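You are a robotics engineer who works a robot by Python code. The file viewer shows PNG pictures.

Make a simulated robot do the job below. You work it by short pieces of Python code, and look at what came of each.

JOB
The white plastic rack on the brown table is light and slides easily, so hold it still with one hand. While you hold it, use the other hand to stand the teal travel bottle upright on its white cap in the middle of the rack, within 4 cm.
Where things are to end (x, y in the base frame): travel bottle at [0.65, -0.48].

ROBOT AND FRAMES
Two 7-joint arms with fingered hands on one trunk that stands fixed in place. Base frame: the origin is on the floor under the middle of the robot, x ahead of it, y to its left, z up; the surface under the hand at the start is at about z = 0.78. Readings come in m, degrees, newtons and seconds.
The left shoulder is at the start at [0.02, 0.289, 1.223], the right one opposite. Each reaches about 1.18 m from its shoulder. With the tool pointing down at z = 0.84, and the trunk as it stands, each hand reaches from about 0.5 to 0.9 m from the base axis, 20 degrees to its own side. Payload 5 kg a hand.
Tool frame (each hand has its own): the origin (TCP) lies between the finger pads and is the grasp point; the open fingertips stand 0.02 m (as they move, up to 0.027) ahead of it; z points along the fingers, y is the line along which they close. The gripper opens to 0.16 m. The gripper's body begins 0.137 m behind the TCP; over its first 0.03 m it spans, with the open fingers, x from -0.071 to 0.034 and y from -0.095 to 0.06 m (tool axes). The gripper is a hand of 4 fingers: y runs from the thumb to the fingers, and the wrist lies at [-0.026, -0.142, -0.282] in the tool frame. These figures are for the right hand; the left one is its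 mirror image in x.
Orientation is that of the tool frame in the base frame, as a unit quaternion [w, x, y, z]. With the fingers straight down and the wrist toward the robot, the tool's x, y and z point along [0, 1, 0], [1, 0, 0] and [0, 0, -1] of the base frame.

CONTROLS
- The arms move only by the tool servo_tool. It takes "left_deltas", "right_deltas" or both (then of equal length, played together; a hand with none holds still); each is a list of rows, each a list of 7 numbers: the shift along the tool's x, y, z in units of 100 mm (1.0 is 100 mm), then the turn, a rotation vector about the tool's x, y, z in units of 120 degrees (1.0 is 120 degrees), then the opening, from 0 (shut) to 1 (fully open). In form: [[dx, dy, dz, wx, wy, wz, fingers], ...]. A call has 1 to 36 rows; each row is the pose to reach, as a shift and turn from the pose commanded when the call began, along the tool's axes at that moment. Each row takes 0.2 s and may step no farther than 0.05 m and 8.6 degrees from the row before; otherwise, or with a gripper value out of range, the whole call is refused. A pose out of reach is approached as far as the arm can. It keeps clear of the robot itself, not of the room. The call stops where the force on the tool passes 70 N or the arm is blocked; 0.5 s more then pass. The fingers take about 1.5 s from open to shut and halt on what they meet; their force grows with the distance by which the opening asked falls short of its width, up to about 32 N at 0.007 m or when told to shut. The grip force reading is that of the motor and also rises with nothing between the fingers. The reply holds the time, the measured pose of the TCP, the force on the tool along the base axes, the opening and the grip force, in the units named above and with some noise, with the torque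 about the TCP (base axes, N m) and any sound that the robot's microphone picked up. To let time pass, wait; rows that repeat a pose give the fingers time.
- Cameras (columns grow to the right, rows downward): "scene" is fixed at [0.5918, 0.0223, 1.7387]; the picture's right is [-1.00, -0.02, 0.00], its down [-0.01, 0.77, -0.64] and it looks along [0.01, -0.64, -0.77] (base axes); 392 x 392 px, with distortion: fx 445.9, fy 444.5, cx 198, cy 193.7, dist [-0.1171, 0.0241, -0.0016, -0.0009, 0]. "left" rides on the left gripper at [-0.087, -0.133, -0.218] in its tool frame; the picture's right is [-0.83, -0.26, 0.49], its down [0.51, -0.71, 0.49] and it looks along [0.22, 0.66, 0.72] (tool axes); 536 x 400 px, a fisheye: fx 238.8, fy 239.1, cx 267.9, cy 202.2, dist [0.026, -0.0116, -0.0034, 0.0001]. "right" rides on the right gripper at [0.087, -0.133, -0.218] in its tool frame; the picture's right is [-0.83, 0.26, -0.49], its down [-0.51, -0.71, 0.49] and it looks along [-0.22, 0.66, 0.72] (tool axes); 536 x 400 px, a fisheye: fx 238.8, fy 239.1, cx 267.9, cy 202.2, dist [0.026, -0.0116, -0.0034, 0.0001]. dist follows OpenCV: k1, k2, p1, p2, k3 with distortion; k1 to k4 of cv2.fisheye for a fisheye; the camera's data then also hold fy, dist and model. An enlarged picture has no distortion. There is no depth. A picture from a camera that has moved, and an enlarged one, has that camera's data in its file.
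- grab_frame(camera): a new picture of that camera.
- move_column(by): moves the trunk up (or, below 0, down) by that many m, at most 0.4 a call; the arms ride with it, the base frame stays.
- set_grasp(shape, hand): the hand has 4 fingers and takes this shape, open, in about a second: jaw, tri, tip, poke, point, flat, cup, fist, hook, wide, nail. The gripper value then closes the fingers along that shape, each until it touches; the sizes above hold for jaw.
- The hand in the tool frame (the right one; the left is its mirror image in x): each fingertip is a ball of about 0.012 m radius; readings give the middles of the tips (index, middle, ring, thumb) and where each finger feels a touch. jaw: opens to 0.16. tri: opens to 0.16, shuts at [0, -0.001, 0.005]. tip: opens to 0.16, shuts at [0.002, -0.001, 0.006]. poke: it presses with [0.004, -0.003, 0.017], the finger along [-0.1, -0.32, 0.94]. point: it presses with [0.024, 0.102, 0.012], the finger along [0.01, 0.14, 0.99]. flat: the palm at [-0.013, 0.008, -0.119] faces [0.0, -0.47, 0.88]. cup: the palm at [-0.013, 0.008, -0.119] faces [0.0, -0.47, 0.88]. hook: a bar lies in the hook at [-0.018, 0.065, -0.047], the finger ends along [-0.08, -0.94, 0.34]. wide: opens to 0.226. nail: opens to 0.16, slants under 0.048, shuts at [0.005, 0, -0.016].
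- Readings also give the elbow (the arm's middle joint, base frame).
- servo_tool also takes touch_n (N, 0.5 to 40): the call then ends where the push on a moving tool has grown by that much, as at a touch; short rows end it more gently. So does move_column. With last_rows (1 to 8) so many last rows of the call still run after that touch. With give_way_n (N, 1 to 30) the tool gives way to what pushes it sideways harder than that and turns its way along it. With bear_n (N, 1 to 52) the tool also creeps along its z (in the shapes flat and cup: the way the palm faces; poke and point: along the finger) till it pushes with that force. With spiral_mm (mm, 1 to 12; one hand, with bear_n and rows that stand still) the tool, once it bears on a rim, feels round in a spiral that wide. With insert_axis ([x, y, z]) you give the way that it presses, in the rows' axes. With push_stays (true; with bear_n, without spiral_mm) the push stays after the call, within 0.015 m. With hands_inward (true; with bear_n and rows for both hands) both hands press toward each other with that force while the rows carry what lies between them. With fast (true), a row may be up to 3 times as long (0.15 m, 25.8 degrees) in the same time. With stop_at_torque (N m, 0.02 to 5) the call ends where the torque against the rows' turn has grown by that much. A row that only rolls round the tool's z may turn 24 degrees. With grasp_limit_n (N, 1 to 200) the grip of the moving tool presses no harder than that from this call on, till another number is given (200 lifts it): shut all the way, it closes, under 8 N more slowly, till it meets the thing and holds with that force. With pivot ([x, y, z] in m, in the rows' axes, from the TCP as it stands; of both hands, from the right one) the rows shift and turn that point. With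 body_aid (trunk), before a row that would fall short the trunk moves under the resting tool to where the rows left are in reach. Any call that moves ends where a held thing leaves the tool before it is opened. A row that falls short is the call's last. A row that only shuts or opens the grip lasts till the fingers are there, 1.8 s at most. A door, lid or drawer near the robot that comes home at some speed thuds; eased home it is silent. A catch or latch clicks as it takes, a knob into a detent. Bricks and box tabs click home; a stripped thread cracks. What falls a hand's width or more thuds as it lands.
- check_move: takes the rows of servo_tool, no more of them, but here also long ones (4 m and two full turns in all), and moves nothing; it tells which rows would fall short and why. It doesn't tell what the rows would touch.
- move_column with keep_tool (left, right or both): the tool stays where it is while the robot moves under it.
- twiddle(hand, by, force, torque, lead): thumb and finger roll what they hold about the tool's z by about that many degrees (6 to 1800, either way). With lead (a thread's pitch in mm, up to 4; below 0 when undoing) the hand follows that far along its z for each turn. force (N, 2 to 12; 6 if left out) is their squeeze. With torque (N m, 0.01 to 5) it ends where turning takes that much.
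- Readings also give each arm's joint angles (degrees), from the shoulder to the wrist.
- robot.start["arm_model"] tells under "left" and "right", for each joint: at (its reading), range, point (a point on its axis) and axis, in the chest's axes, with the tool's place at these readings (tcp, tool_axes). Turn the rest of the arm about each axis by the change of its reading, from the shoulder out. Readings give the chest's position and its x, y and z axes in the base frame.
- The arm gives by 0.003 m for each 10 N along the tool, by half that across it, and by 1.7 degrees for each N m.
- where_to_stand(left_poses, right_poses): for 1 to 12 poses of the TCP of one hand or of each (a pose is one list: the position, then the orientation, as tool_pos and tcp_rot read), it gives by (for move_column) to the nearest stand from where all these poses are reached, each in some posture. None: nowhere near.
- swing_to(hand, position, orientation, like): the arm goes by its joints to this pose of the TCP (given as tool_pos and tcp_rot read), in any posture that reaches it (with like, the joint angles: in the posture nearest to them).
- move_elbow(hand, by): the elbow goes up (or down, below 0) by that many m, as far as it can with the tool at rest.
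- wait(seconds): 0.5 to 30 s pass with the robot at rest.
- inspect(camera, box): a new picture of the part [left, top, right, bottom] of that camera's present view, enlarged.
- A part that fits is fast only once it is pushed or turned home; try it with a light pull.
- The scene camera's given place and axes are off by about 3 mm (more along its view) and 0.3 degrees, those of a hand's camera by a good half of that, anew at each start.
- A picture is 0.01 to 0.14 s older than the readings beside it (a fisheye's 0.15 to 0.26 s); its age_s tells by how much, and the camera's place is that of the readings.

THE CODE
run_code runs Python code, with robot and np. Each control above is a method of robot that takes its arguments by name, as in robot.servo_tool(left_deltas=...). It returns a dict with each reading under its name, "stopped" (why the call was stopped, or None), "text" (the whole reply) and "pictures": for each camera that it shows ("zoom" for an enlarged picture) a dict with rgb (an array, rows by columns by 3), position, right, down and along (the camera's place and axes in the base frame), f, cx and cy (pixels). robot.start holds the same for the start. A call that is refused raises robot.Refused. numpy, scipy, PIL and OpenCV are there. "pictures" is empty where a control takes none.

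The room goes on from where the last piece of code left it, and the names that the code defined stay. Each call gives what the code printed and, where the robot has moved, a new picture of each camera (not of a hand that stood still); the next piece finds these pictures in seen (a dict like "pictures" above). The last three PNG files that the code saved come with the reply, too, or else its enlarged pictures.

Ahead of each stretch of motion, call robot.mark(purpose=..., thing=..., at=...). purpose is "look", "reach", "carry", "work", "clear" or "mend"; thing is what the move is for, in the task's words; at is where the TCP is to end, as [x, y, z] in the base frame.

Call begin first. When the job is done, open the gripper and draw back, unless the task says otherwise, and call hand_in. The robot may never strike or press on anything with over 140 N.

Request:
begin()

```text
The code runs in /workdir/runs/start0.
time: 0.0
left_tool_pos: [0.5957, -0.0746, 1.062]
left_tcp_rot: [-0.001, 0.707, 0.707, 0.0]
left_ft_force: [-0.1, 0.3, -1.1]
left_ft_torque: [-0.01, 0.0, 0.0]
left_opening: 0.1596
left_gripper_force: 0.0
left_shape: jaw
left_fingertips: [[-0.0104, 0.0913, 0.0045], [0.019, 0.0927, 0.0058], [0.0478, 0.0925, 0.0001], [0.0002, -0.0933, 0.0026]]
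left_joint angles: [140.9, 3.7, 54.7, 109.3, 92.8, 53.3, -79.6]
left_elbow: [0.3177, 0.2887, 1.5596]
right_tool_pos: [0.4523, -0.6049, 1.0164]
right_tcp_rot: [0.0, 0.707, 0.707, 0.001]
right_ft_force: [0.1, -0.1, 0.2]
right_ft_torque: [0.04, -0.01, 0.01]
right_opening: 0.1598
right_gripper_force: 0.0
right_shape: jaw
right_fingertips: [[0.0116, 0.0904, 0.0053], [-0.0187, 0.0921, 0.0059], [-0.0483, 0.0925, 0.0], [0.0001, -0.0931, 0.0034]]
right_joint angles: [156.7, 7.4, -53.6, 126.9, -94.1, 41.7, 57.3]
right_elbow: [0.2115, -0.3749, 1.6186]
trunk travel left (down, up): [-0.225, 0.465]
chest position: [0.0076, -0.0047, 1.2225]
chest axes: [[1.0, -0.0002, -0.0059], [0.0002, 1.0, 0.0031], [0.0059, -0.0031, 1.0]]
at 0 s; pictures: scene, right, left
```

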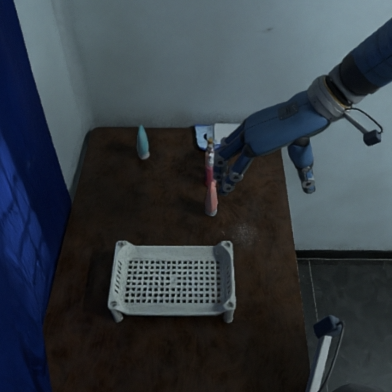

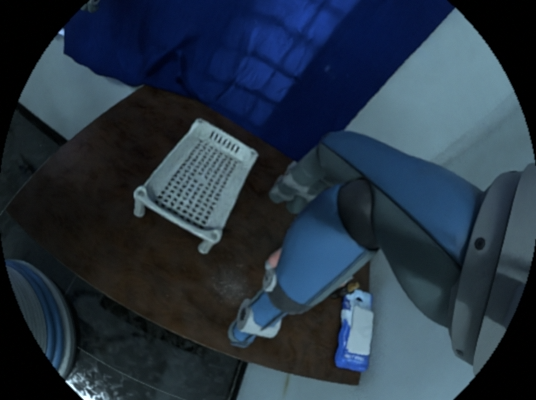

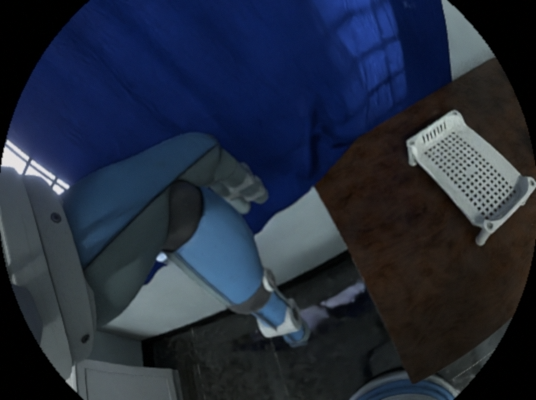

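```python
import json
from PIL import Image
print(robot.start.keys())
for k,v in robot.start['pictures'].items():
    print(k,{a:b for a,b in v.items() if a!='rgb'})
print(robot.start['arm_model'])
r=robot.inspect(camera='scene',box=[110,110,176,176]); Image.fromarray(r['pictures']['zoom']['rgb']).save('z1.png'); print({a:b for a,b in r['pictures']['zoom'].items() if a!='rgb'}, r['pictures']['zoom']['rgb'].shape); z1=r['pictures']['zoom']
r=robot.inspect(camera='scene',box=[95,205,255,365]); Image.fromarray(r['pictures']['zoom']['rgb']).save('z2.png'); z2=r['pictures']['zoom']
r=robot.inspect(camera='scene',box=[160,110,280,230]); Image.fromarray(r['pictures']['zoom']['rgb']).save('z3.png'); z3=r['pictures']['zoom']
```

```text
dict_keys(['stopped', 'text', 'time', 'left_tool_pos', 'left_tcp_rot', 'left_ft_force', 'left_ft_torque', 'left_opening', 'left_gripper_force', 'left_shape', 'left_fingertips', 'left_joint angles', 'left_elbow', 'right_tool_pos', 'right_tcp_rot', 'right_ft_force', 'right_ft_torque', 'right_opening', 'right_gripper_force', 'right_shape', 'right_fingertips', 'right_joint angles', 'right_elbow', 'trunk travel left (down, up)', 'chest position', 'chest axes', 'pictures', 'arm_model'])
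scene {'position': array([0.5918, 0.0223, 1.7387]), 'right': array([-0.9999, -0.0156,  0.    ]), 'down': array([-0.012 ,  0.7693, -0.6388]), 'along': array([ 0.01  , -0.6387, -0.7694]), 'f': 445.9, 'cx': 198.0, 'cy': 193.7, 'fy': 444.5, 'dist': array([-0.1171,  0.0241, -0.0016, -0.0009,  0.    ]), 'model': 'radial', 'age_s': 0.075}
right {'position': array([ 0.3219, -0.5181,  1.234 ]), 'right': array([ 0.2609, -0.835 ,  0.4845]), 'down': array([-0.7083, -0.5067, -0.4916]), 'along': array([ 0.6559, -0.215 , -0.7236]), 'f': 238.8, 'cx': 267.9, 'cy': 202.2, 'fy': 239.1, 'dist': array([ 0.026 , -0.0116, -0.0034,  0.0001]), 'model': 'fisheye', 'age_s': 0.219}
left {'position': array([ 0.4637, -0.1602,  1.2811]), 'right': array([-0.2583, -0.8338, -0.4879]), 'down': array([-0.71  ,  0.5064, -0.4895]), 'along': array([ 0.6552,  0.2199, -0.7227]), 'f': 238.8, 'cx': 267.9, 'cy': 202.2, 'fy': 239.1, 'dist': array([ 0.026 , -0.0116, -0.0034,  0.0001]), 'model': 'fisheye', 'age_s': 0.158}
{'left': {'at': [140.91, 3.7, 54.7, 109.34, 92.83, 53.31, -79.57], 'range': [[-66.0, 170.0], [-23.0, 147.0], [-147.0, 147.0], [2.0, 144.0], [-164.0, 164.0], [-115.0, 115.0], [-172.0, 172.0]], 'point': [[0.0128, 0.212, 0.0004], [0.0128, 0.2929, 0.0001], [0.0966, 0.3018, 0.1045], [0.3089, 0.2946, 0.337], [0.3678, 0.1828, 0.2851], [0.4378, -0.0394, 0.1285], [0.4713, -0.0396, 0.085]], 'axis': [[0.0, -1.0, 0.0031], [-0.7798, 0.002, 0.626], [-0.6247, -0.067, -0.778], [0.6131, 0.575, -0.5418], [-0.2494, 0.7916, 0.5578], [0.779, -0.1782, 0.6012], [-0.6104, 0.0042, 0.7921]], 'slides': [False, False, False, False, False, False, False], 'tcp': [0.5832, -0.0672, -0.1517], 'tool_axes': [[0.0003, 1.0, -0.0051], [0.9999, -0.0002, 0.0107], [0.0107, -0.0051, -0.9999]]}, 'right': {'at': [156.69, 7.45, -53.63, 126.87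, -94.12, 41.65, 57.31], 'range': [[-66.0, 170.0], [-23.0, 147.0], [-147.0, 147.0], [2.0, 144.0], [-164.0, 164.0], [-115.0, 115.0], [-172.0, 172.0]], 'point': [[0.0127, -0.2044, 0.0016], [0.0127, -0.2853, 0.0019], [0.0646, -0.3023, 0.1244], [0.2033, -0.3697, 0.3991], [0.2472, -0.4642, 0.3109], [0.2956, -0.6224, 0.0841], [0.3291, -0.6226, 0.0406]], 'axis': [[0.0, -1.0, 0.0031], [0.9207, -0.0012, -0.3902], [0.3869, -0.1268, 0.9134], [0.7713, 0.5873, -0.2452], [0.1722, -0.5635, -0.808], [0.6666, -0.5373, 0.5167], [0.6106, -0.004, -0.7919]], 'slides': [False, False, False, False, False, False, False], 'tcp': [0.4411, -0.5974, -0.1964], 'tool_axes': [[-0.0002, 1.0, -0.0052], [0.9999, 0.0002, 0.0111], [0.0111, -0.0052, -0.9999]]}}
{'position': array([0.5918, 0.0223, 1.7387]), 'right': array([-0.9999, -0.0156,  0.    ]), 'down': array([-0.012 ,  0.7693, -0.6388]), 'along': array([ 0.01  , -0.6387, -0.7694]), 'f': 2617.8, 'cx': 520.8, 'cy': 496.2, 'age_s': 0.075} (392, 392, 3)
at 0 s; pictures: z1.png, z2.png, z3.png
```

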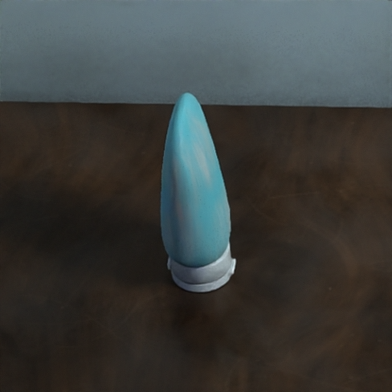

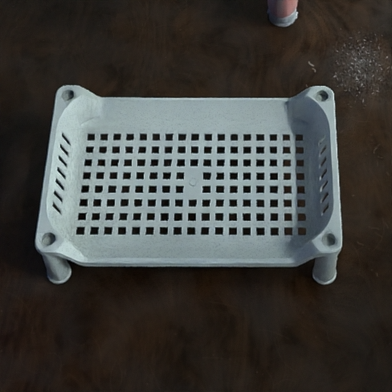

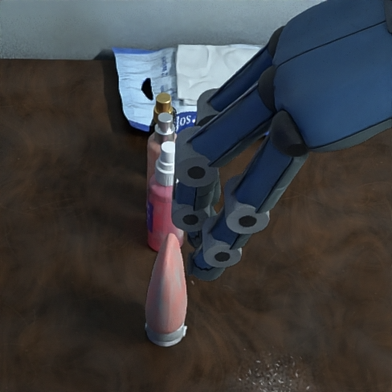

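```python
import cv2
from scipy.spatial.transform import Rotation as Rot
def ray(c,u,v):
    fx=c['f']; fy=c.get('fy',fx)
    K=np.array([[fx,0,c['cx']],[0,fy,c['cy']],[0,0,1.]])
    m=c.get('model')
    p=np.array([[[u,v]]],float)
    if m=='fisheye': q=cv2.fisheye.undistortPoints(p,K,np.array(c['dist'],float))[0,0]
    elif m=='radial': q=cv2.undistortPoints(p,K,np.array(c['dist'],float))[0,0]
    else: q=np.array([(u-c['cx'])/fx,(v-c['cy'])/fy])
    d=np.array(c['along'])+q[0]*np.array(c['right'])+q[1]*np.array(c['down'])
    return np.array(c['position']),d/np.linalg.norm(d)
def onz(c,u,v,z):
    o,d=ray(c,u,v); return o+d*(z-o[2])/d[2]
def tri(*obs):
    A=np.zeros((3,3));b=np.zeros(3);rs=[]
    for c,u,v in obs:
        o,d=ray(c,u,v);M=np.eye(3)-np.outer(d,d);A+=M;b+=M@o;rs.append((o,M))
    p=np.linalg.solve(A,b)
    return p,[round(float(np.linalg.norm(M@(p-o))),4) for o,M in rs]
def proj(c,P):
    P=np.atleast_2d(np.array(P,float))-np.array(c['position'])
    Q=np.stack([P@c['right'],P@c['down'],P@c['along']],1)
    fx=c['f']; fy=c.get('fy',fx)
    K=np.array([[fx,0,c['cx']],[0,fy,c['cy']],[0,0,1.]])
    m=c.get('model')
    if m=='fisheye': return cv2.fisheye.projectPoints(Q[:,None,:],np.zeros(3),np.zeros(3),K,np.array(c['dist'],float))[0][:,0]
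    d=np.array(c['dist'],float) if m=='radial' else np.zeros(5)
    return cv2.projectPoints(Q,np.zeros(3),np.zeros(3),K,d)[0][:,0]
def zoom(cam,box,name=None,scale=2):
    z=robot.inspect(camera=cam,box=box)['pictures']['zoom']
    if name:
        im=Image.fromarray(z['rgb']); im=im.resize((im.width*scale,im.height*scale),Image.BICUBIC); im.save(name)
    return z
np.set_printoptions(precision=4,suppress=True)
print(onz(z1,200,280,0.78),onz(z3,166,335,0.78))
zr=zoom('right',[120,110,270,260],'a.png'); zl=zoom('left',[395,100,536,250],'b.png'); zs=zoom('scene',[100,215,245,345],'c.png')
print(zr['rgb'].shape,zl['rgb'].shape,zs['rgb'].shape)
```

```text
[ 0.7704 -0.9146  0.78  ] [ 0.5681 -0.7072  0.78  ]
(536, 536, 3) (536, 536, 3) (392, 392, 3)
at 0 s; pictures: a.png, b.png, c.png
```

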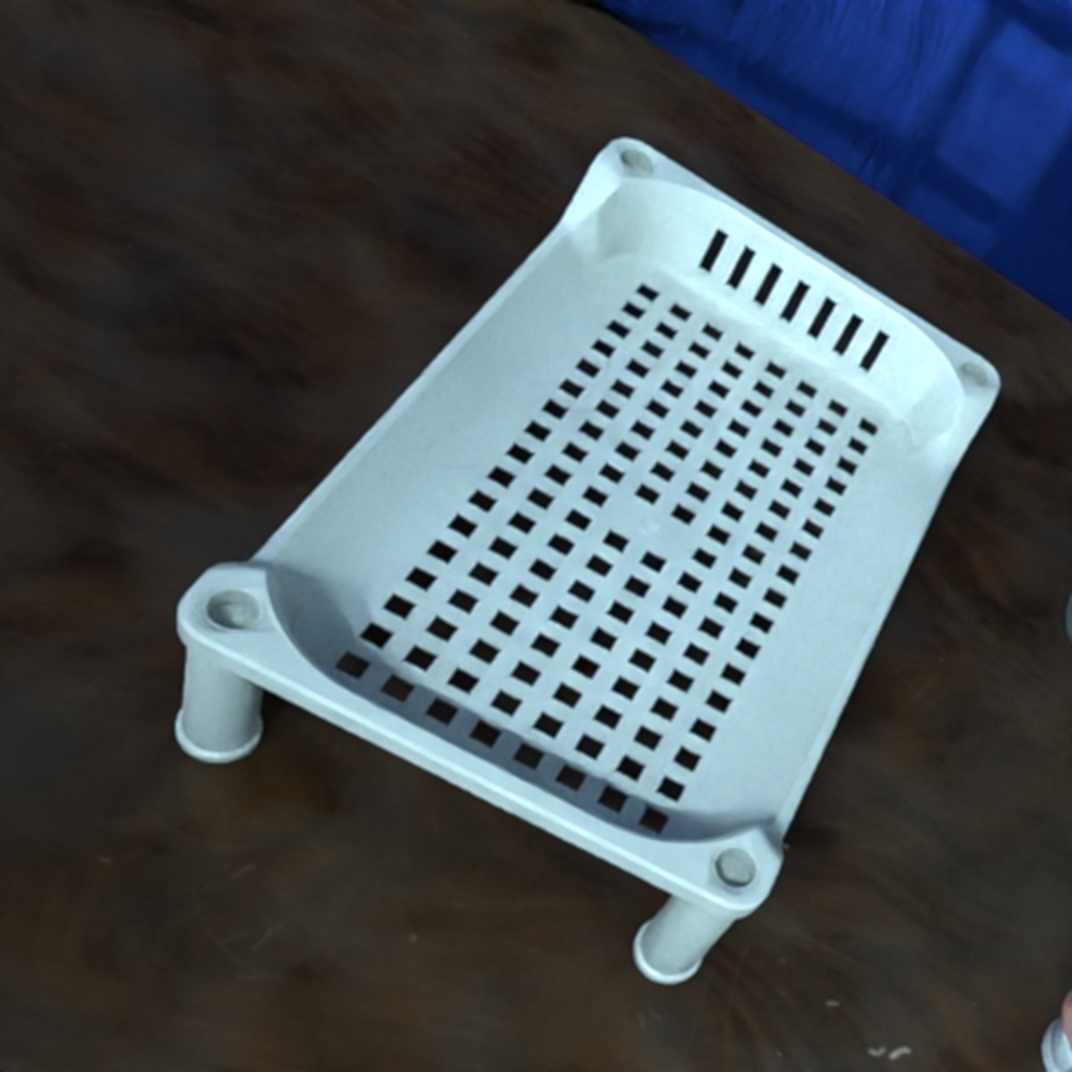

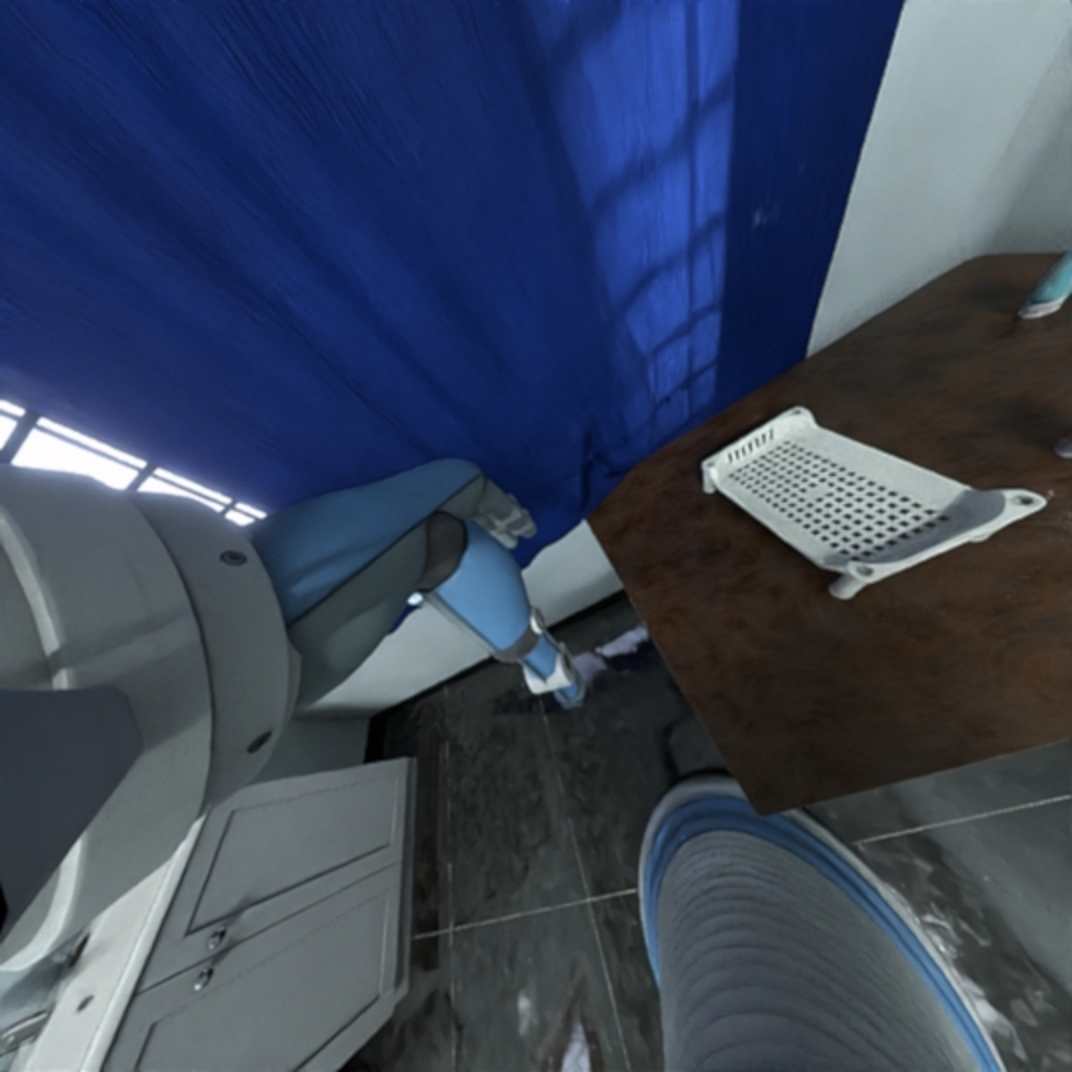

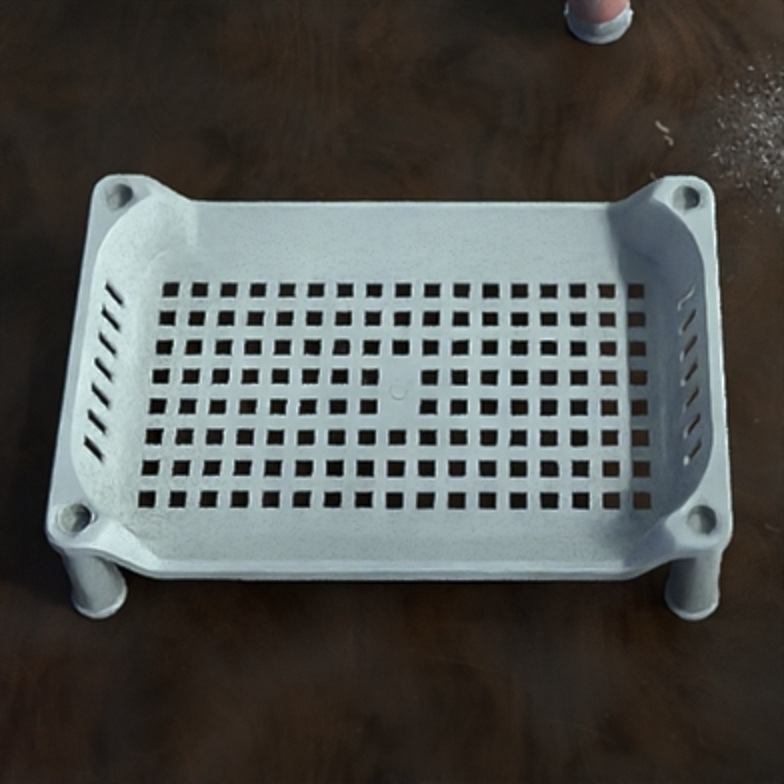

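```python
def T(*o): return tri(*[(c,(u+.5)/2-.5,(v+.5)/2-.5) for c,u,v in o])
print('near-left corner',T((zs,701,519),(zr,234,609),(zl,863,571)))
print('near-right corner',T((zs,686,197),(zr,735,866),(zl,1026,501)))
print('far-left',T((zs,75,517),(zr,636,159),(zl,709,464)))
print('far-right',T((zs,117,196),(zr,975,376),(zl,797,412)))
print('centre',T((zs,399,392),(zr,650,527)))
for n,a,b in [('h1',(146,499),(648,292)),('h2',(170,289),(868,426)),('h3',(637,291),(654,821)),('h4',(642,500),(351,665))]:
    print(n,T((zs,*a),(zr,*b)))
print('foot',T((zs,692,600),(zr,219,733)))
print('long rim left',T((zs,635,572),(zr,258,560)))
print('long rim right',T((zs,611,203),(zr,782,838)))
print('long rim right far',T((zs,195,201),(zr,948,480)))
print('long rim left far',T((zs,155,570),(zr,560,225)))
print(proj(seen['left'] if 'seen' in globals() and 'left' in seen else robot.start['pictures']['left'],[[0.77,-0.915,0.78],[0.77,-0.915,0.88]]))
print(proj(robot.start['pictures']['right'],[[0.77,-0.915,0.78],[0.77,-0.915,0.88]]))
zb=zoom('scene',[118,116,168,166],'a.png'); zl2=zoom('left',[470,40,536,106],'b.png'); zr2=zoom('right',[240,130,400,290],'c.png')
```

```text
near-left corner (array([ 0.5299, -0.4038,  0.8484]), [0.0012, 0.0002, 0.0012])
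near-right corner (array([ 0.5314, -0.5582,  0.8504]), [0.0003, 0.001, 0.0012])
far-left (array([ 0.7826, -0.3982,  0.8508]), [0.0024, 0.0002, 0.0024])
far-right (array([ 0.7855, -0.5544,  0.8497]), [0.0008, 0.0001, 0.0008])
centre (array([ 0.657 , -0.4789,  0.8141]), [0.0002, 0.0002])
h1 (array([ 0.7609, -0.4262,  0.8146]), [0.0006, 0.0006])
h2 (array([ 0.7623, -0.5281,  0.8151]), [0.0005, 0.0005])
h3 (array([ 0.5529, -0.5322,  0.8134]), [0.0004, 0.0004])
h4 (array([ 0.5515, -0.4298,  0.8133]), [0.0005, 0.0005])
foot (array([ 0.5296, -0.4037,  0.7739]), [0.0003, 0.0003])
long rim left (array([ 0.5572, -0.3923,  0.8285]), [0.0018, 0.0018])
long rim right (array([ 0.5642, -0.571 ,  0.8244]), [0.0003, 0.0003])
long rim right far (array([ 0.7539, -0.5685,  0.8227]), [0.002, 0.002])
long rim left far (array([ 0.7511, -0.3884,  0.8289]), [0.0003, 0.0003])
[[518.8791  90.1324]
 [521.9064  64.6726]]
[[342.1302 236.9947]
 [366.1899 222.7305]]
at 0 s; pictures: a.png, b.png, c.png
```

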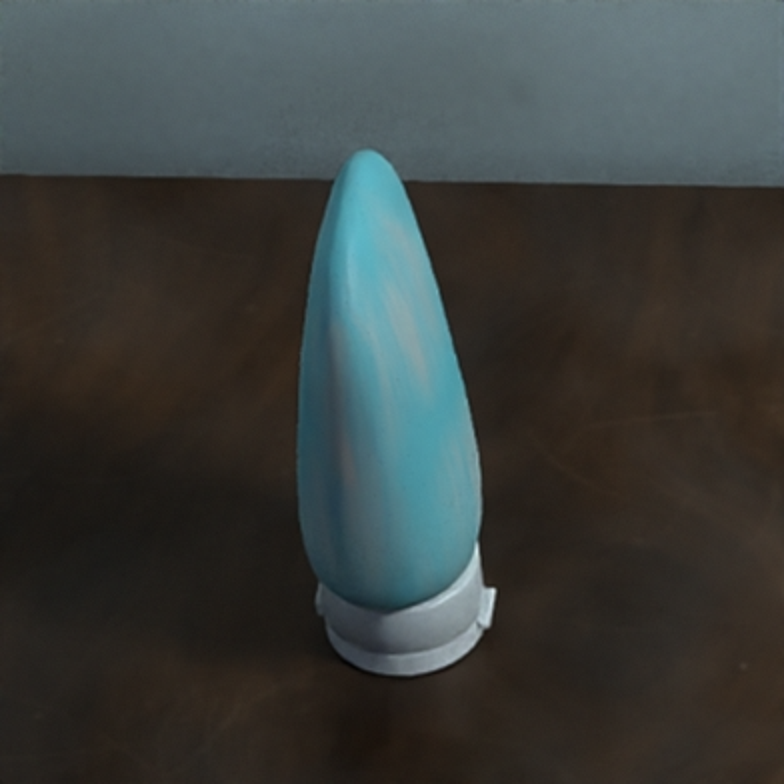

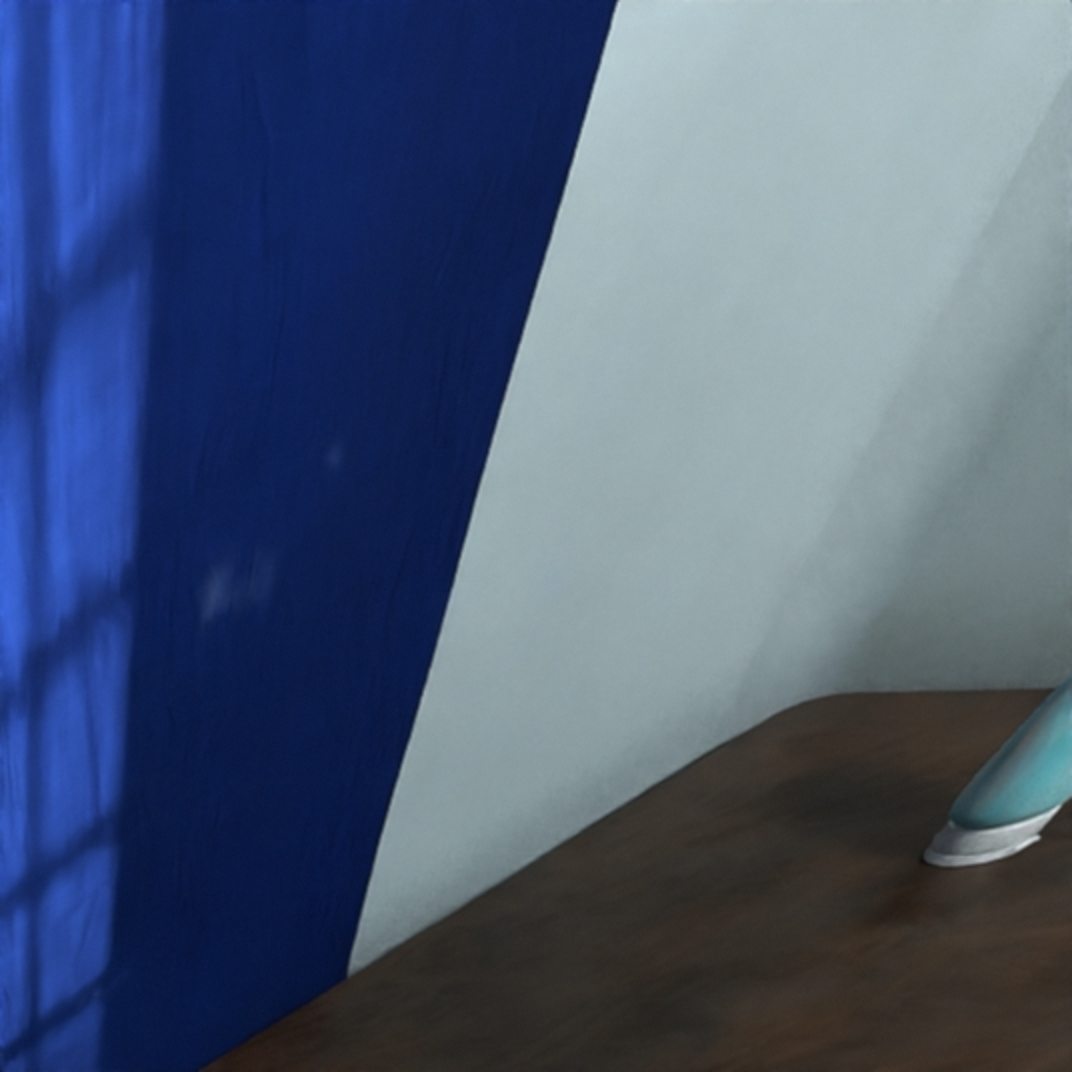

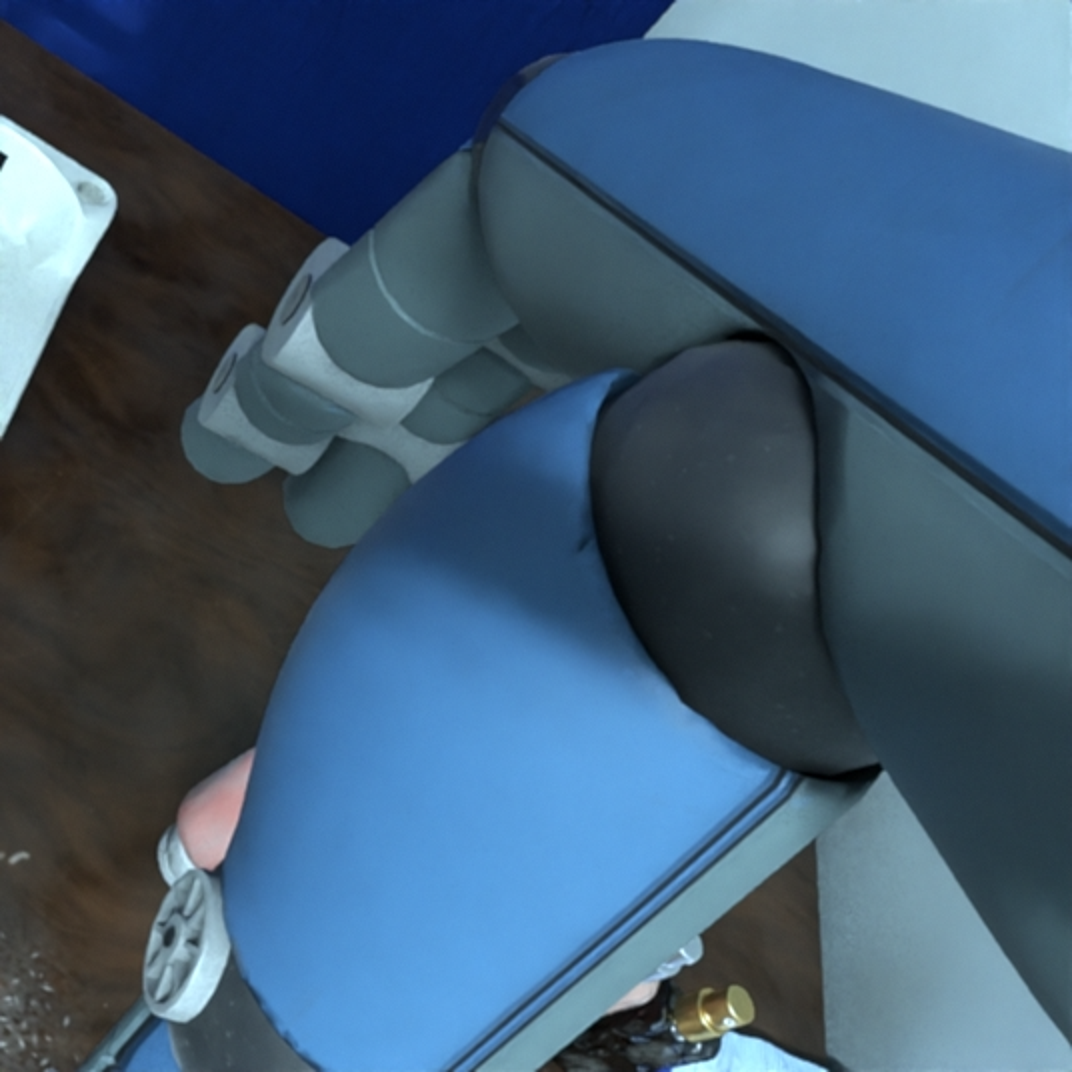

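```python
def Z(c,u,v,z): return onz(c,(u+.5)/2-.5,(v+.5)/2-.5,z)
print('base',T((zb,405,620),(zl2,982,846)))
for zt in (0.772,0.775,0.78):
    print(zt,'base',Z(zb,405,620,zt),Z(zb,325,620,zt),Z(zb,485,620,zt),Z(zb,405,677,zt))
for h in (0.87,0.875,0.88,0.885):
    print(h,Z(zb,368,158,h),Z(zb,345,310,h))
S0=robot.start['pictures']['scene']
print('table back edge',onz(S0,100,127,.775),onz(S0,190,126,.775),'far edge',onz(S0,86,136,.775),onz(S0,71,203,.775),onz(S0,47,320,.775),'near edge',onz(S0,288,200,.775),onz(S0,309,380,.775))
print('pink tube',onz(z3,166,333,.775),'spray base',onz(z3,163,240,.775))
print('gold top',tri((z3,163,97),(zr2,370,502)),'silver top',tri((z3,165,117),(zr2,345,474)))
zc=zoom('right',[126,176,170,220],'a.png'); zc2=zoom('scene',[205,280,250,325],'b.png'); zl3=zoom('left',[440,170,530,260],'c.png')
```

```text
base (array([ 0.7705, -0.9184,  0.782 ]), [0.0008, 0.0008])
0.772 base [ 0.7719 -0.929   0.772 ] [ 0.7876 -0.9287  0.772 ] [ 0.7562 -0.9292  0.772 ] [ 0.7704 -0.9135  0.772 ]
0.775 base [ 0.7713 -0.926   0.775 ] [ 0.787  -0.9258  0.775 ] [ 0.7557 -0.9263  0.775 ] [ 0.7699 -0.9106  0.775 ]
0.78 base [ 0.7704 -0.9211  0.78  ] [ 0.7859 -0.9209  0.78  ] [ 0.7548 -0.9214  0.78  ] [ 0.769  -0.9057  0.78  ]
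0.87 [ 0.7719 -0.9534  0.87  ] [ 0.7721 -0.9119  0.87  ]
0.875 [ 0.7709 -0.9478  0.875 ] [ 0.7711 -0.9065  0.875 ]
0.88 [ 0.7698 -0.9422  0.88  ] [ 0.77   -0.9011  0.88  ]
0.885 [ 0.7688 -0.9366  0.885 ] [ 0.769  -0.8958  0.885 ]
table back edge [ 0.9257 -1.0539  0.775 ] [ 0.6345 -1.0617  0.775 ] far edge [ 0.9639 -1.011   0.775 ] [ 0.9574 -0.7382  0.775 ] [ 0.9478 -0.3905  0.775 ] near edge [ 0.3528 -0.7586  0.775 ] [ 0.3595 -0.2634  0.775 ]
pink tube [ 0.568  -0.7131  0.775 ] spray base [ 0.5703 -0.8166  0.775 ]
gold top (array([ 0.5722, -0.8968,  0.8728]), [0.0005, 0.0005]) silver top (array([ 0.571 , -0.856 ,  0.8889]), [0.0009, 0.0009])
at 0 s; pictures: a.png, b.png, c.png
```

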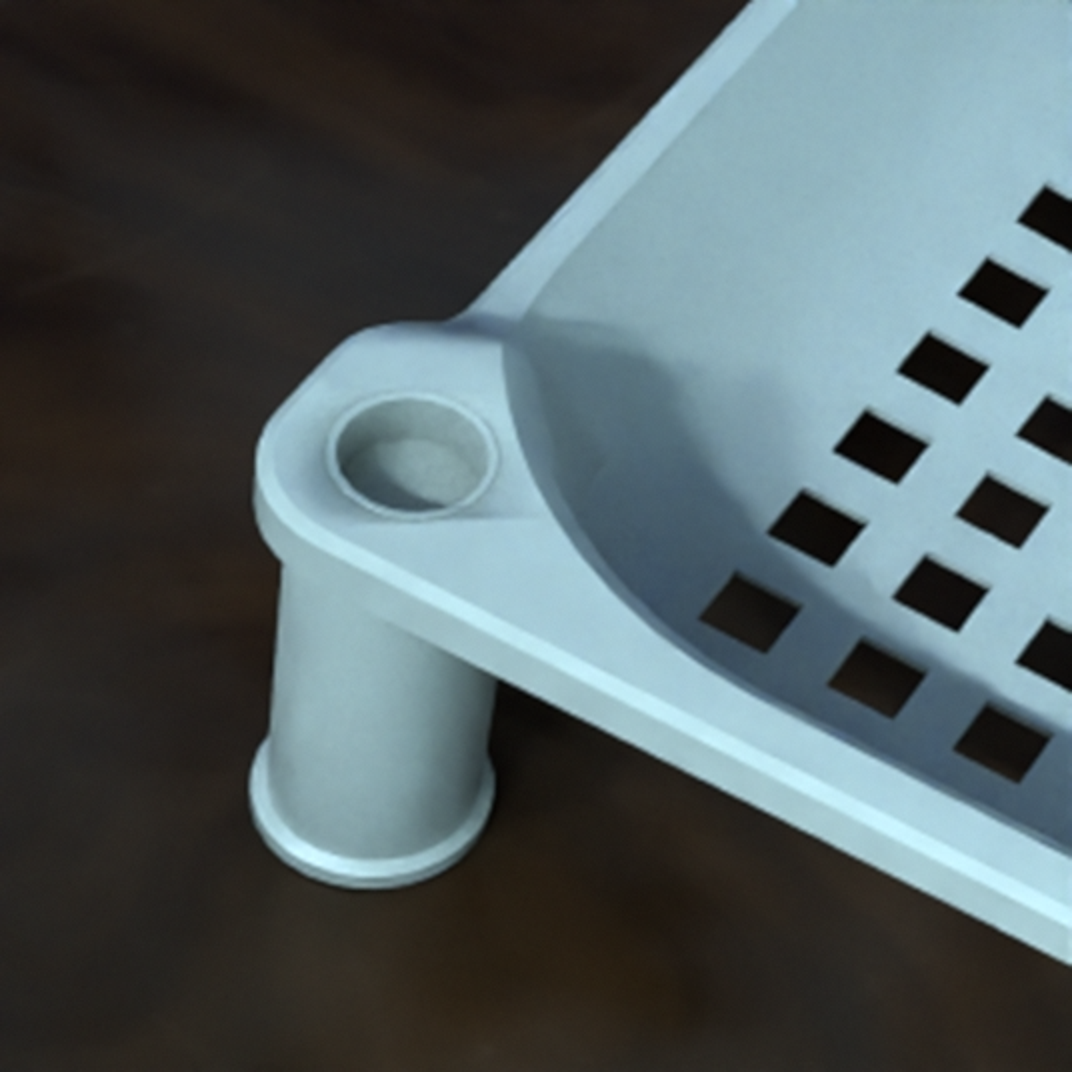

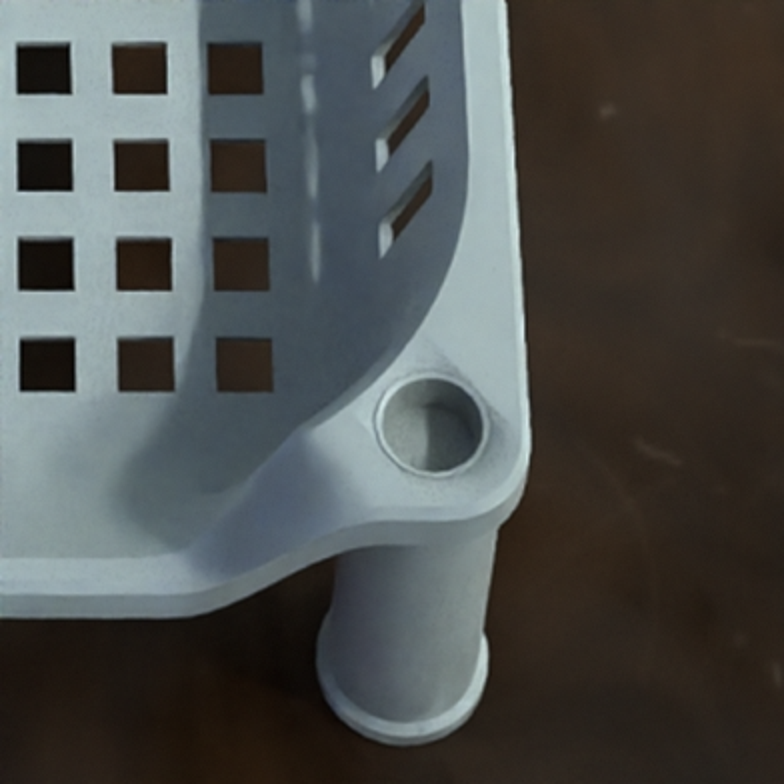

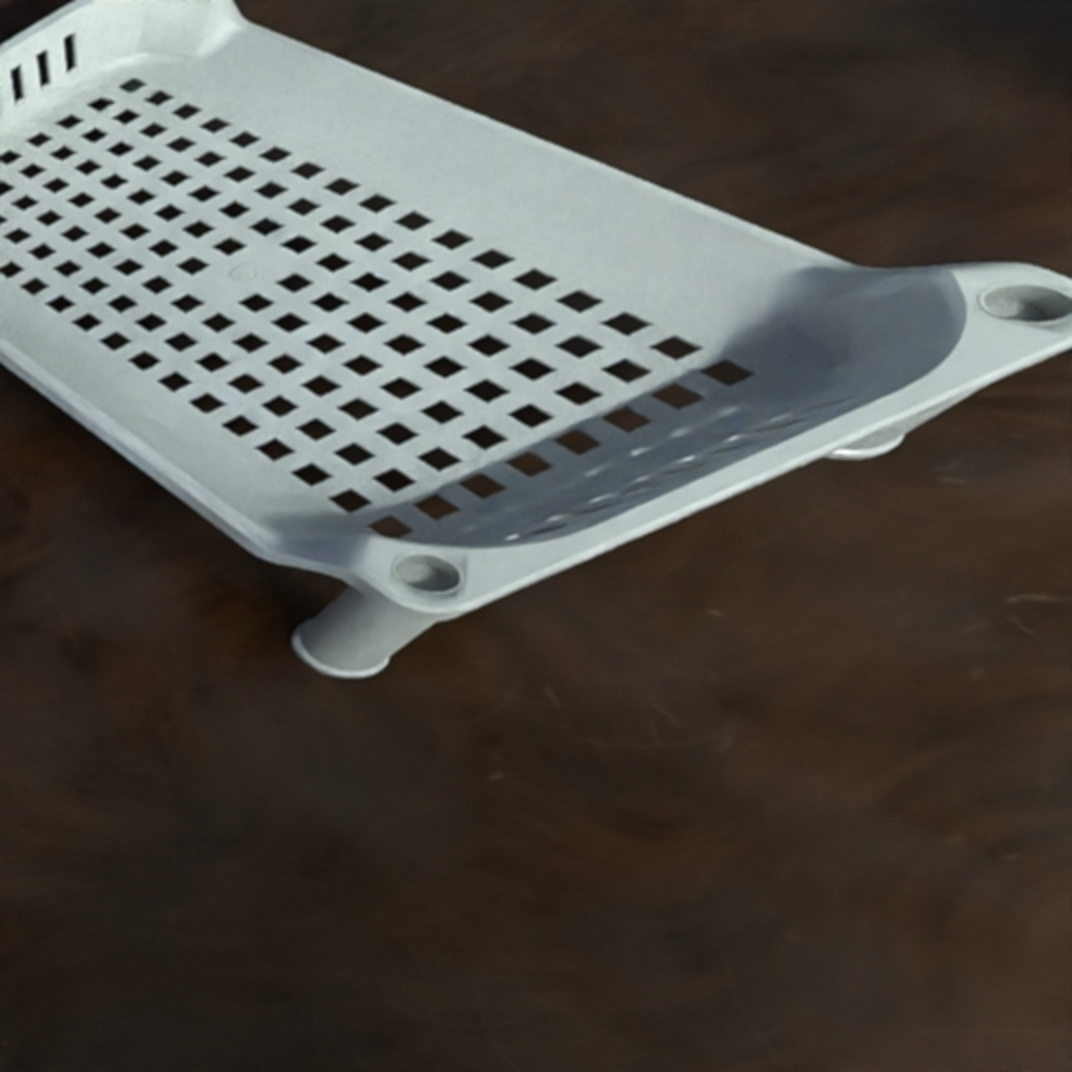

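```python
print('hole',T((zc,412,456),(zc2,432,425),(zl3,427,573)))
print('foot top ring',T((zc,371,784),(zc2,402,655)), T((zc,371,784),(zl3,342,645)))
print('centre',T((zs,399,392),(zr,650,527),(zl3,243,272)))
print('h4',T((zc,750,613),(zc2,244,364),(zl3,388,527)))
zt=0.849
print('inner edge R',[Z(zc,u,v,zt)[:2] for u,v in [(503,348),(520,440),(555,515),(610,590),(700,665),(850,745),(1060,848)]])
print('outer edge R',[Z(zc,u,v,zt)[:2] for u,v in [(370,330),(300,390),(262,455),(290,510),(400,580),(1060,905)]])
print('inner edge S',[Z(zc2,u,v,zt)[:2] for u,v in [(305,428),(370,380),(420,325),(455,250),(468,160),(463,10)]])
print('outer edge S',[Z(zc2,u,v,zt)[:2] for u,v in [(380,520),(470,518),(510,492),(528,440),(505,10)]])
def Rm(head,tilt=0,roll=0):
    # heading (thumb->fingers) deg; tilt: z leans toward heading; roll: wrist leans to the left of heading
    h=np.radians(head)
    y=np.array([np.cos(h),np.sin(h),0]);z=np.array([0,0,-1.]);x=np.cross(y,z)
    R=np.stack([x,y,z],1)
    return R@Rot.from_rotvec([-np.radians(tilt),0,0]).as_matrix()@Rot.from_rotvec([0,-np.radians(roll),0]).as_matrix()
def quat(R): q=Rot.from_matrix(R).as_quat(); return [q[3],q[0],q[1],q[2]]
def fromq(q): return Rot.from_quat([q[1],q[2],q[3],q[0]]).as_matrix()
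print(Rm(0,20,0),Rm(0,0,20))
last=robot.start
def pose(h,r=None):
    r=r or last
    return np.array(r[h+'_tool_pos']),fromq(r[h+'_tcp_rot'])
def row(p0,R0,p,R,g):
    return list(R0.T@(np.array(p)-p0)/0.1)+list(np.degrees(Rot.from_matrix(R0.T@R).as_rotvec())/120)+[g]
p0,R0=pose('right')
for hd,ti,ro in [(0,0,0),(0,0,10),(0,0,20),(0,0,30),(0,5,15),(-20,0,0),(-20,5,10),(-40,0,0)]:
    R=Rm(hd,ti,ro)
    r=robot.check_move(right_deltas=[row(p0,R0,[0.771,-0.922,0.93],R,.5),row(p0,R0,[0.771,-0.922,0.828],R,.5)])
    print(hd,ti,ro,r['text'])
p0,R0=pose('left')
for hd,ti,ro in [(-45,0,0),(-45,15,0),(-45,30,0),(-45,40,0)]:
    R=Rm(hd,ti,ro)
    r=robot.check_move(left_deltas=[row(p0,R0,[0.52,-0.39,0.9],R,.5),row(p0,R0,[0.532,-0.405,0.838],R,.5)])
    print(hd,ti,ro,r['text'])
```

```text
hole (array([ 0.5293, -0.4039,  0.849 ]), [0.0002, 0.0005, 0.0006])
foot top ring (array([ 0.5293, -0.404 ,  0.7802]), [0.0003, 0.0003]) (array([ 0.5291, -0.4038,  0.7801]), [0.0, 0.0])
centre (array([ 0.6574, -0.4788,  0.8135]), [0.0006, 0.0001, 0.0006])
h4 (array([ 0.5518, -0.4297,  0.8124]), [0.0, 0.0007, 0.0007])
inner edge R [array([ 0.5447, -0.4031]), array([ 0.5366, -0.4102]), array([ 0.5312, -0.4174]), array([ 0.5268, -0.4259]), array([ 0.5243, -0.4369]), array([ 0.5243, -0.4527]), array([ 0.5251, -0.4747])]
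outer edge R [array([ 0.5394, -0.3929]), array([ 0.53  , -0.3922]), array([ 0.5221, -0.3939]), array([ 0.5184, -0.3992]), array([ 0.5173, -0.4109]), array([ 0.5196, -0.4779])]
inner edge S [array([ 0.5455, -0.4038]), array([ 0.537 , -0.4105]), array([ 0.5304, -0.4183]), array([ 0.5256, -0.4289]), array([ 0.5235, -0.4417]), array([ 0.5234, -0.4636])]
outer edge S [array([ 0.5363, -0.3915]), array([ 0.5249, -0.3919]), array([ 0.5197, -0.3955]), array([ 0.5172, -0.4026]), array([ 0.5179, -0.4637])]
[[ 0.      0.9397  0.342 ]
 [ 1.      0.      0.    ]
 [ 0.      0.342  -0.9397]] [[ 0.      1.      0.    ]
 [ 0.9397  0.     -0.342 ]
 [-0.342   0.     -0.9397]]
0 0 0 right hand would fall short: row 1, 2 (row 1: the arm is stretched; short by 0.033 m and 0.0 degrees; no clear posture reaches the last pose from here; it does with the tool turned by [-21.0, -21.0, 0.0] degrees about the base axes; with body_aid the robot looks for a place from which the rows are in reach)
right fingertips at the last pose, as now bent (base frame): [[0.862, -0.909, 0.825], [0.863, -0.939, 0.824], [0.864, -0.968, 0.83], [0.678, -0.92, 0.827]]
0 0 10 right hand would fall short: row 2 (row 2: the arm is stretched; short by 0.02 m and 0.0 degrees; the last pose is in reach with the trunk moved by -0.05 m; with body_aid the robot looks for a place from which the rows are in reach)
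right fingertips at the last pose, as now bent (base frame): [[0.862, -0.91, 0.823], [0.863, -0.94, 0.827], [0.864, -0.967, 0.838], [0.678, -0.921, 0.827]]
0 0 20 every row is in reach
right fingertips at the last pose, as now bent (base frame): [[0.862, -0.911, 0.821], [0.863, -0.94, 0.831], [0.864, -0.965, 0.846], [0.678, -0.921, 0.827]]
0 0 30 every row is in reach
right fingertips at the last pose, as now bent (base frame): [[0.862, -0.913, 0.82], [0.863, -0.939, 0.834], [0.864, -0.962, 0.854], [0.678, -0.921, 0.827]]
0 5 15 every row is in reach
right fingertips at the last pose, as now bent (base frame): [[0.862, -0.911, 0.83], [0.862, -0.94, 0.837], [0.862, -0.966, 0.85], [0.678, -0.921, 0.819]]
-20 0 0 right hand would fall short: row 2 (row 2: the arm is stretched; short by 0.011 m and 0.0 degrees; the last pose is in reach with the trunk moved by -0.05 m; with body_aid the robot looks for a place from which the rows are in reach)
right fingertips at the last pose, as now bent (base frame): [[0.86, -0.941, 0.825], [0.851, -0.969, 0.824], [0.842, -0.997, 0.83], [0.683, -0.888, 0.827]]
-20 5 10 every row is in reach
right fingertips at the last pose, as now bent (base frame): [[0.86, -0.942, 0.831], [0.85, -0.97, 0.835], [0.841, -0.996, 0.846], [0.684, -0.889, 0.819]]
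-40 0 0 every row is in reach
right fingertips at the last pose, as now bent (base frame): [[0.847, -0.97, 0.825], [0.829, -0.994, 0.824], [0.811, -1.017, 0.83], [0.699, -0.86, 0.827]]
-45 0 0 every row is in reach
left fingertips at the last pose, as now bent (base frame): [[0.588, -0.475, 0.835], [0.61, -0.455, 0.834], [0.631, -0.435, 0.84], [0.465, -0.338, 0.837]]
-45 15 0 every row is in reach
left fingertips at the last pose, as now bent (base frame): [[0.586, -0.474, 0.859], [0.608, -0.454, 0.858], [0.629, -0.433, 0.864], [0.468, -0.34, 0.813]]
-45 30 0 every row is in reach
left fingertips at the last pose, as now bent (base frame): [[0.581, -0.469, 0.882], [0.603, -0.448, 0.881], [0.622, -0.426, 0.887], [0.475, -0.348, 0.791]]
-45 40 0 every row is in reach
left fingertips at the last pose, as now bent (base frame): [[0.575, -0.463, 0.895], [0.597, -0.442, 0.895], [0.615, -0.42, 0.9], [0.482, -0.354, 0.778]]
at 0 s; pictures: scene
```

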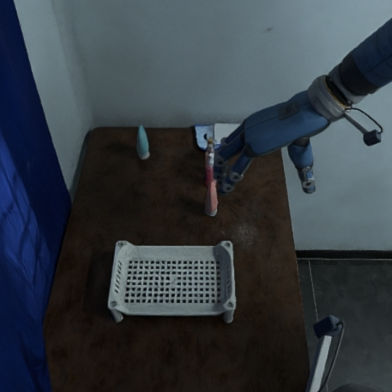

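```python
AM=robot.start['arm_model']
def fk(h,q,r=None):
    r=r or last
    m=AM[h];R=np.eye(3);t=np.zeros(3);pts=[]
    for i in range(7):
        p=R@np.array(m['point'][i])+t;a=R@np.array(m['axis'][i]);a/=np.linalg.norm(a);pts.append(p)
        Q=Rot.from_rotvec(a*np.radians(q[i]-m['at'][i])).as_matrix();R=Q@R;t=Q@(t-p)+p
    C=np.array(r['chest axes']).T;c=np.array(r['chest position'])
    return C@(R@np.array(m['tcp'])+t)+c, C@R@np.array(m['tool_axes']).T, [C@p+c for p in pts]
def ik(h,q,p,R,n=8):
    q=np.array(q,float);rg=np.array(AM[h]['range'])
    def e(q):
        a,B,_=fk(h,q);return np.r_[p-a,0.3*Rot.from_matrix(R@B.T).as_rotvec()]
    for _ in range(n):
        E=e(q);J=np.stack([(E-e(q+np.eye(7)[i]*.05))/np.radians(.05) for i in range(7)],1)
        q=np.clip(q+np.degrees(J.T@np.linalg.solve(J@J.T+1e-4*np.eye(6),E)),rg[:,0]+2,rg[:,1]-2)
    return q,np.linalg.norm(e(q))
def follow(h,q,poses,n=8):
    for p,R in poses:
        a,B,_=fk(h,q);rv=Rot.from_matrix(B.T@R).as_rotvec()
        for s in np.linspace(0,1,n+1)[1:]:
            q,er=ik(h,q,a+s*(np.array(p)-a),B@Rot.from_rotvec(s*rv).as_matrix(),3)
    return q,er
def hand(h,p,R,op,elbow=None):
    S=[]
    def cap(a,b,ra,rb,n=5):
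        for s in np.linspace(0,1,n): S.append(np.r_[np.array(a)*(1-s)+np.array(b)*s,ra*(1-s)+rb*s])
    cap((-.026,-.142,-.282),(-.026,-.09,-.21),.055,.047);cap((-.026,-.09,-.21),(-.02,-.03,-.16),.047,.055);cap((-.02,-.03,-.16),(-.02,.025,-.125),.055,.05)
    t=op/2+.012
    for x in (.012,-.019,-.05):
        cap((x,.05,-.11),(x,.047+t*.55,-.055),.018,.016);cap((x,.047+t*.55,-.055),(x,t,.005),.016,.012)
    cap((.01,-.06,-.14),(0,-.04-t*.5,-.07),.03,.02);cap((0,-.04-t*.5,-.07),(0,-t,.004),.02,.012)
    cap((.087,-.133,-.218),(.0,-.11,-.24),.035,.02)
    S=np.array(S)
    if h=='left':S[:,0]*=-1
    S[:,:3]=S[:,:3]@R.T+p
    if elbow is not None:
        S=np.vstack([S]+[np.r_[S[0,:3]*(1-s)+elbow*s,.06] for s in np.linspace(0,1,10)])
    return S
def gap(A,B):
    D=np.linalg.norm(A[:,None,:3]-B[None,:,:3],axis=2)-A[:,None,3]-B[None,:,3];i,j=np.unravel_index(D.argmin(),D.shape);return round(float(D.min()),3),int(i),int(j)
qL0=last['left_joint angles'];qR0=last['right_joint angles']
Ls={}
for hd,ti in [(-40,25),(-50,25),(-45,35),(-60,30)]:
    p=np.array([0.53,-0.405,0.838]);R=Rm(hd,ti)
    q,er=follow('left',qL0,[(p,R)]);el=fk('left',q)[2][3];Ls[hd,ti]=hand('left',p,R,.03,el);print('L',hd,ti,q.round(),round(er,4),el)
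for ro in (18,):
  qg,er=follow('right',qR0,[([.771,-.923,.825],Rm(-3,0,ro))]);print('grasp',qg.round(),er,fk('right',qg)[2][3])
  for hd in (0,15,30,45,60):
    p=np.array([.655,-.48,.86]);R=Rm(hd,0,ro)
    q,er=follow('right',qg,[(p,R)]);el=fk('right',q)[2][3];S=hand('right',p,R,.075,el)
    print('R',hd,ro,q.round(),round(er,4),el,[gap(L,S) for L in Ls.values()])
im=cv2.resize(S0['rgb'].copy(),None,fx=3,fy=3,interpolation=cv2.INTER_CUBIC)
for h in ('left','right'):
    S=hand(h,*pose(h),.16,np.array(last[h+'_elbow']))
    for s in S:
        d=(s[:3]-S0['position'])@S0['along']
        u=proj(S0,s[:3])[0]
        if d>.2 and abs(u).max()<600: cv2.circle(im,(int(u[0]*3+1),int(u[1]*3+1)),int(s[3]/d*445*3),(255,255,0),1)
Image.fromarray(im).save('a.png')
```

```text
L -40 25 [109. -21.  50.  94.  24.  53. -50.] 0.0744 [0.4141 0.103  1.3325]
L -50 25 [108. -21.  49.  94.  13.  43. -51.] 0.0152 [0.4162 0.1034 1.3255]
L -45 35 [105. -21.  46.  96.   5.  60. -41.] 0.0624 [0.4212 0.1048 1.3066]
L -60 30 [101. -14.  51.  94.  -6.  38. -51.] 0.0 [0.4433 0.1503 1.2811]
grasp [  95.   31.  -44.   35. -101.   37.  100.] 4.47524142420795e-05 [ 0.3907 -0.5429  1.2312]
R 0 18 [127. -14. -30. 116. -34.  28.  34.] 0.0 [ 0.3876 -0.1969  1.4636] [(-0.006, 12, 55), (-0.012, 11, 55), (0.005, 13, 55), (-0.006, 12, 55)]
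R 15 18 [130.  -4. -27. 116. -43.  33.  20.] 0.0 [ 0.3827 -0.2712  1.487 ] [(-0.01, 11, 55), (-0.007, 12, 55), (0.004, 14, 55), (0.004, 13, 55)]
R 30 18 [133.   6. -24. 113. -58.  35.  11.] 0.0 [ 0.367  -0.3533  1.5009] [(0.017, 12, 55), (0.023, 13, 55), (0.029, 14, 55), (0.032, 14, 55)]
R 45 18 [134.  14. -23. 109. -78.  36.  11.] 0.0 [ 0.3526 -0.4127  1.4986] [(0.044, 17, 45), (0.045, 18, 46), (0.053, 19, 46), (0.044, 39, 14)]
R 60 18 [132.  16. -24. 103. -96.  44.  14.] 0.0 [ 0.3577 -0.4286  1.4845] [(0.039, 39, 16), (0.035, 39, 16), (0.046, 39, 16), (0.036, 39, 16)]
at 0 s; pictures: a.png
```

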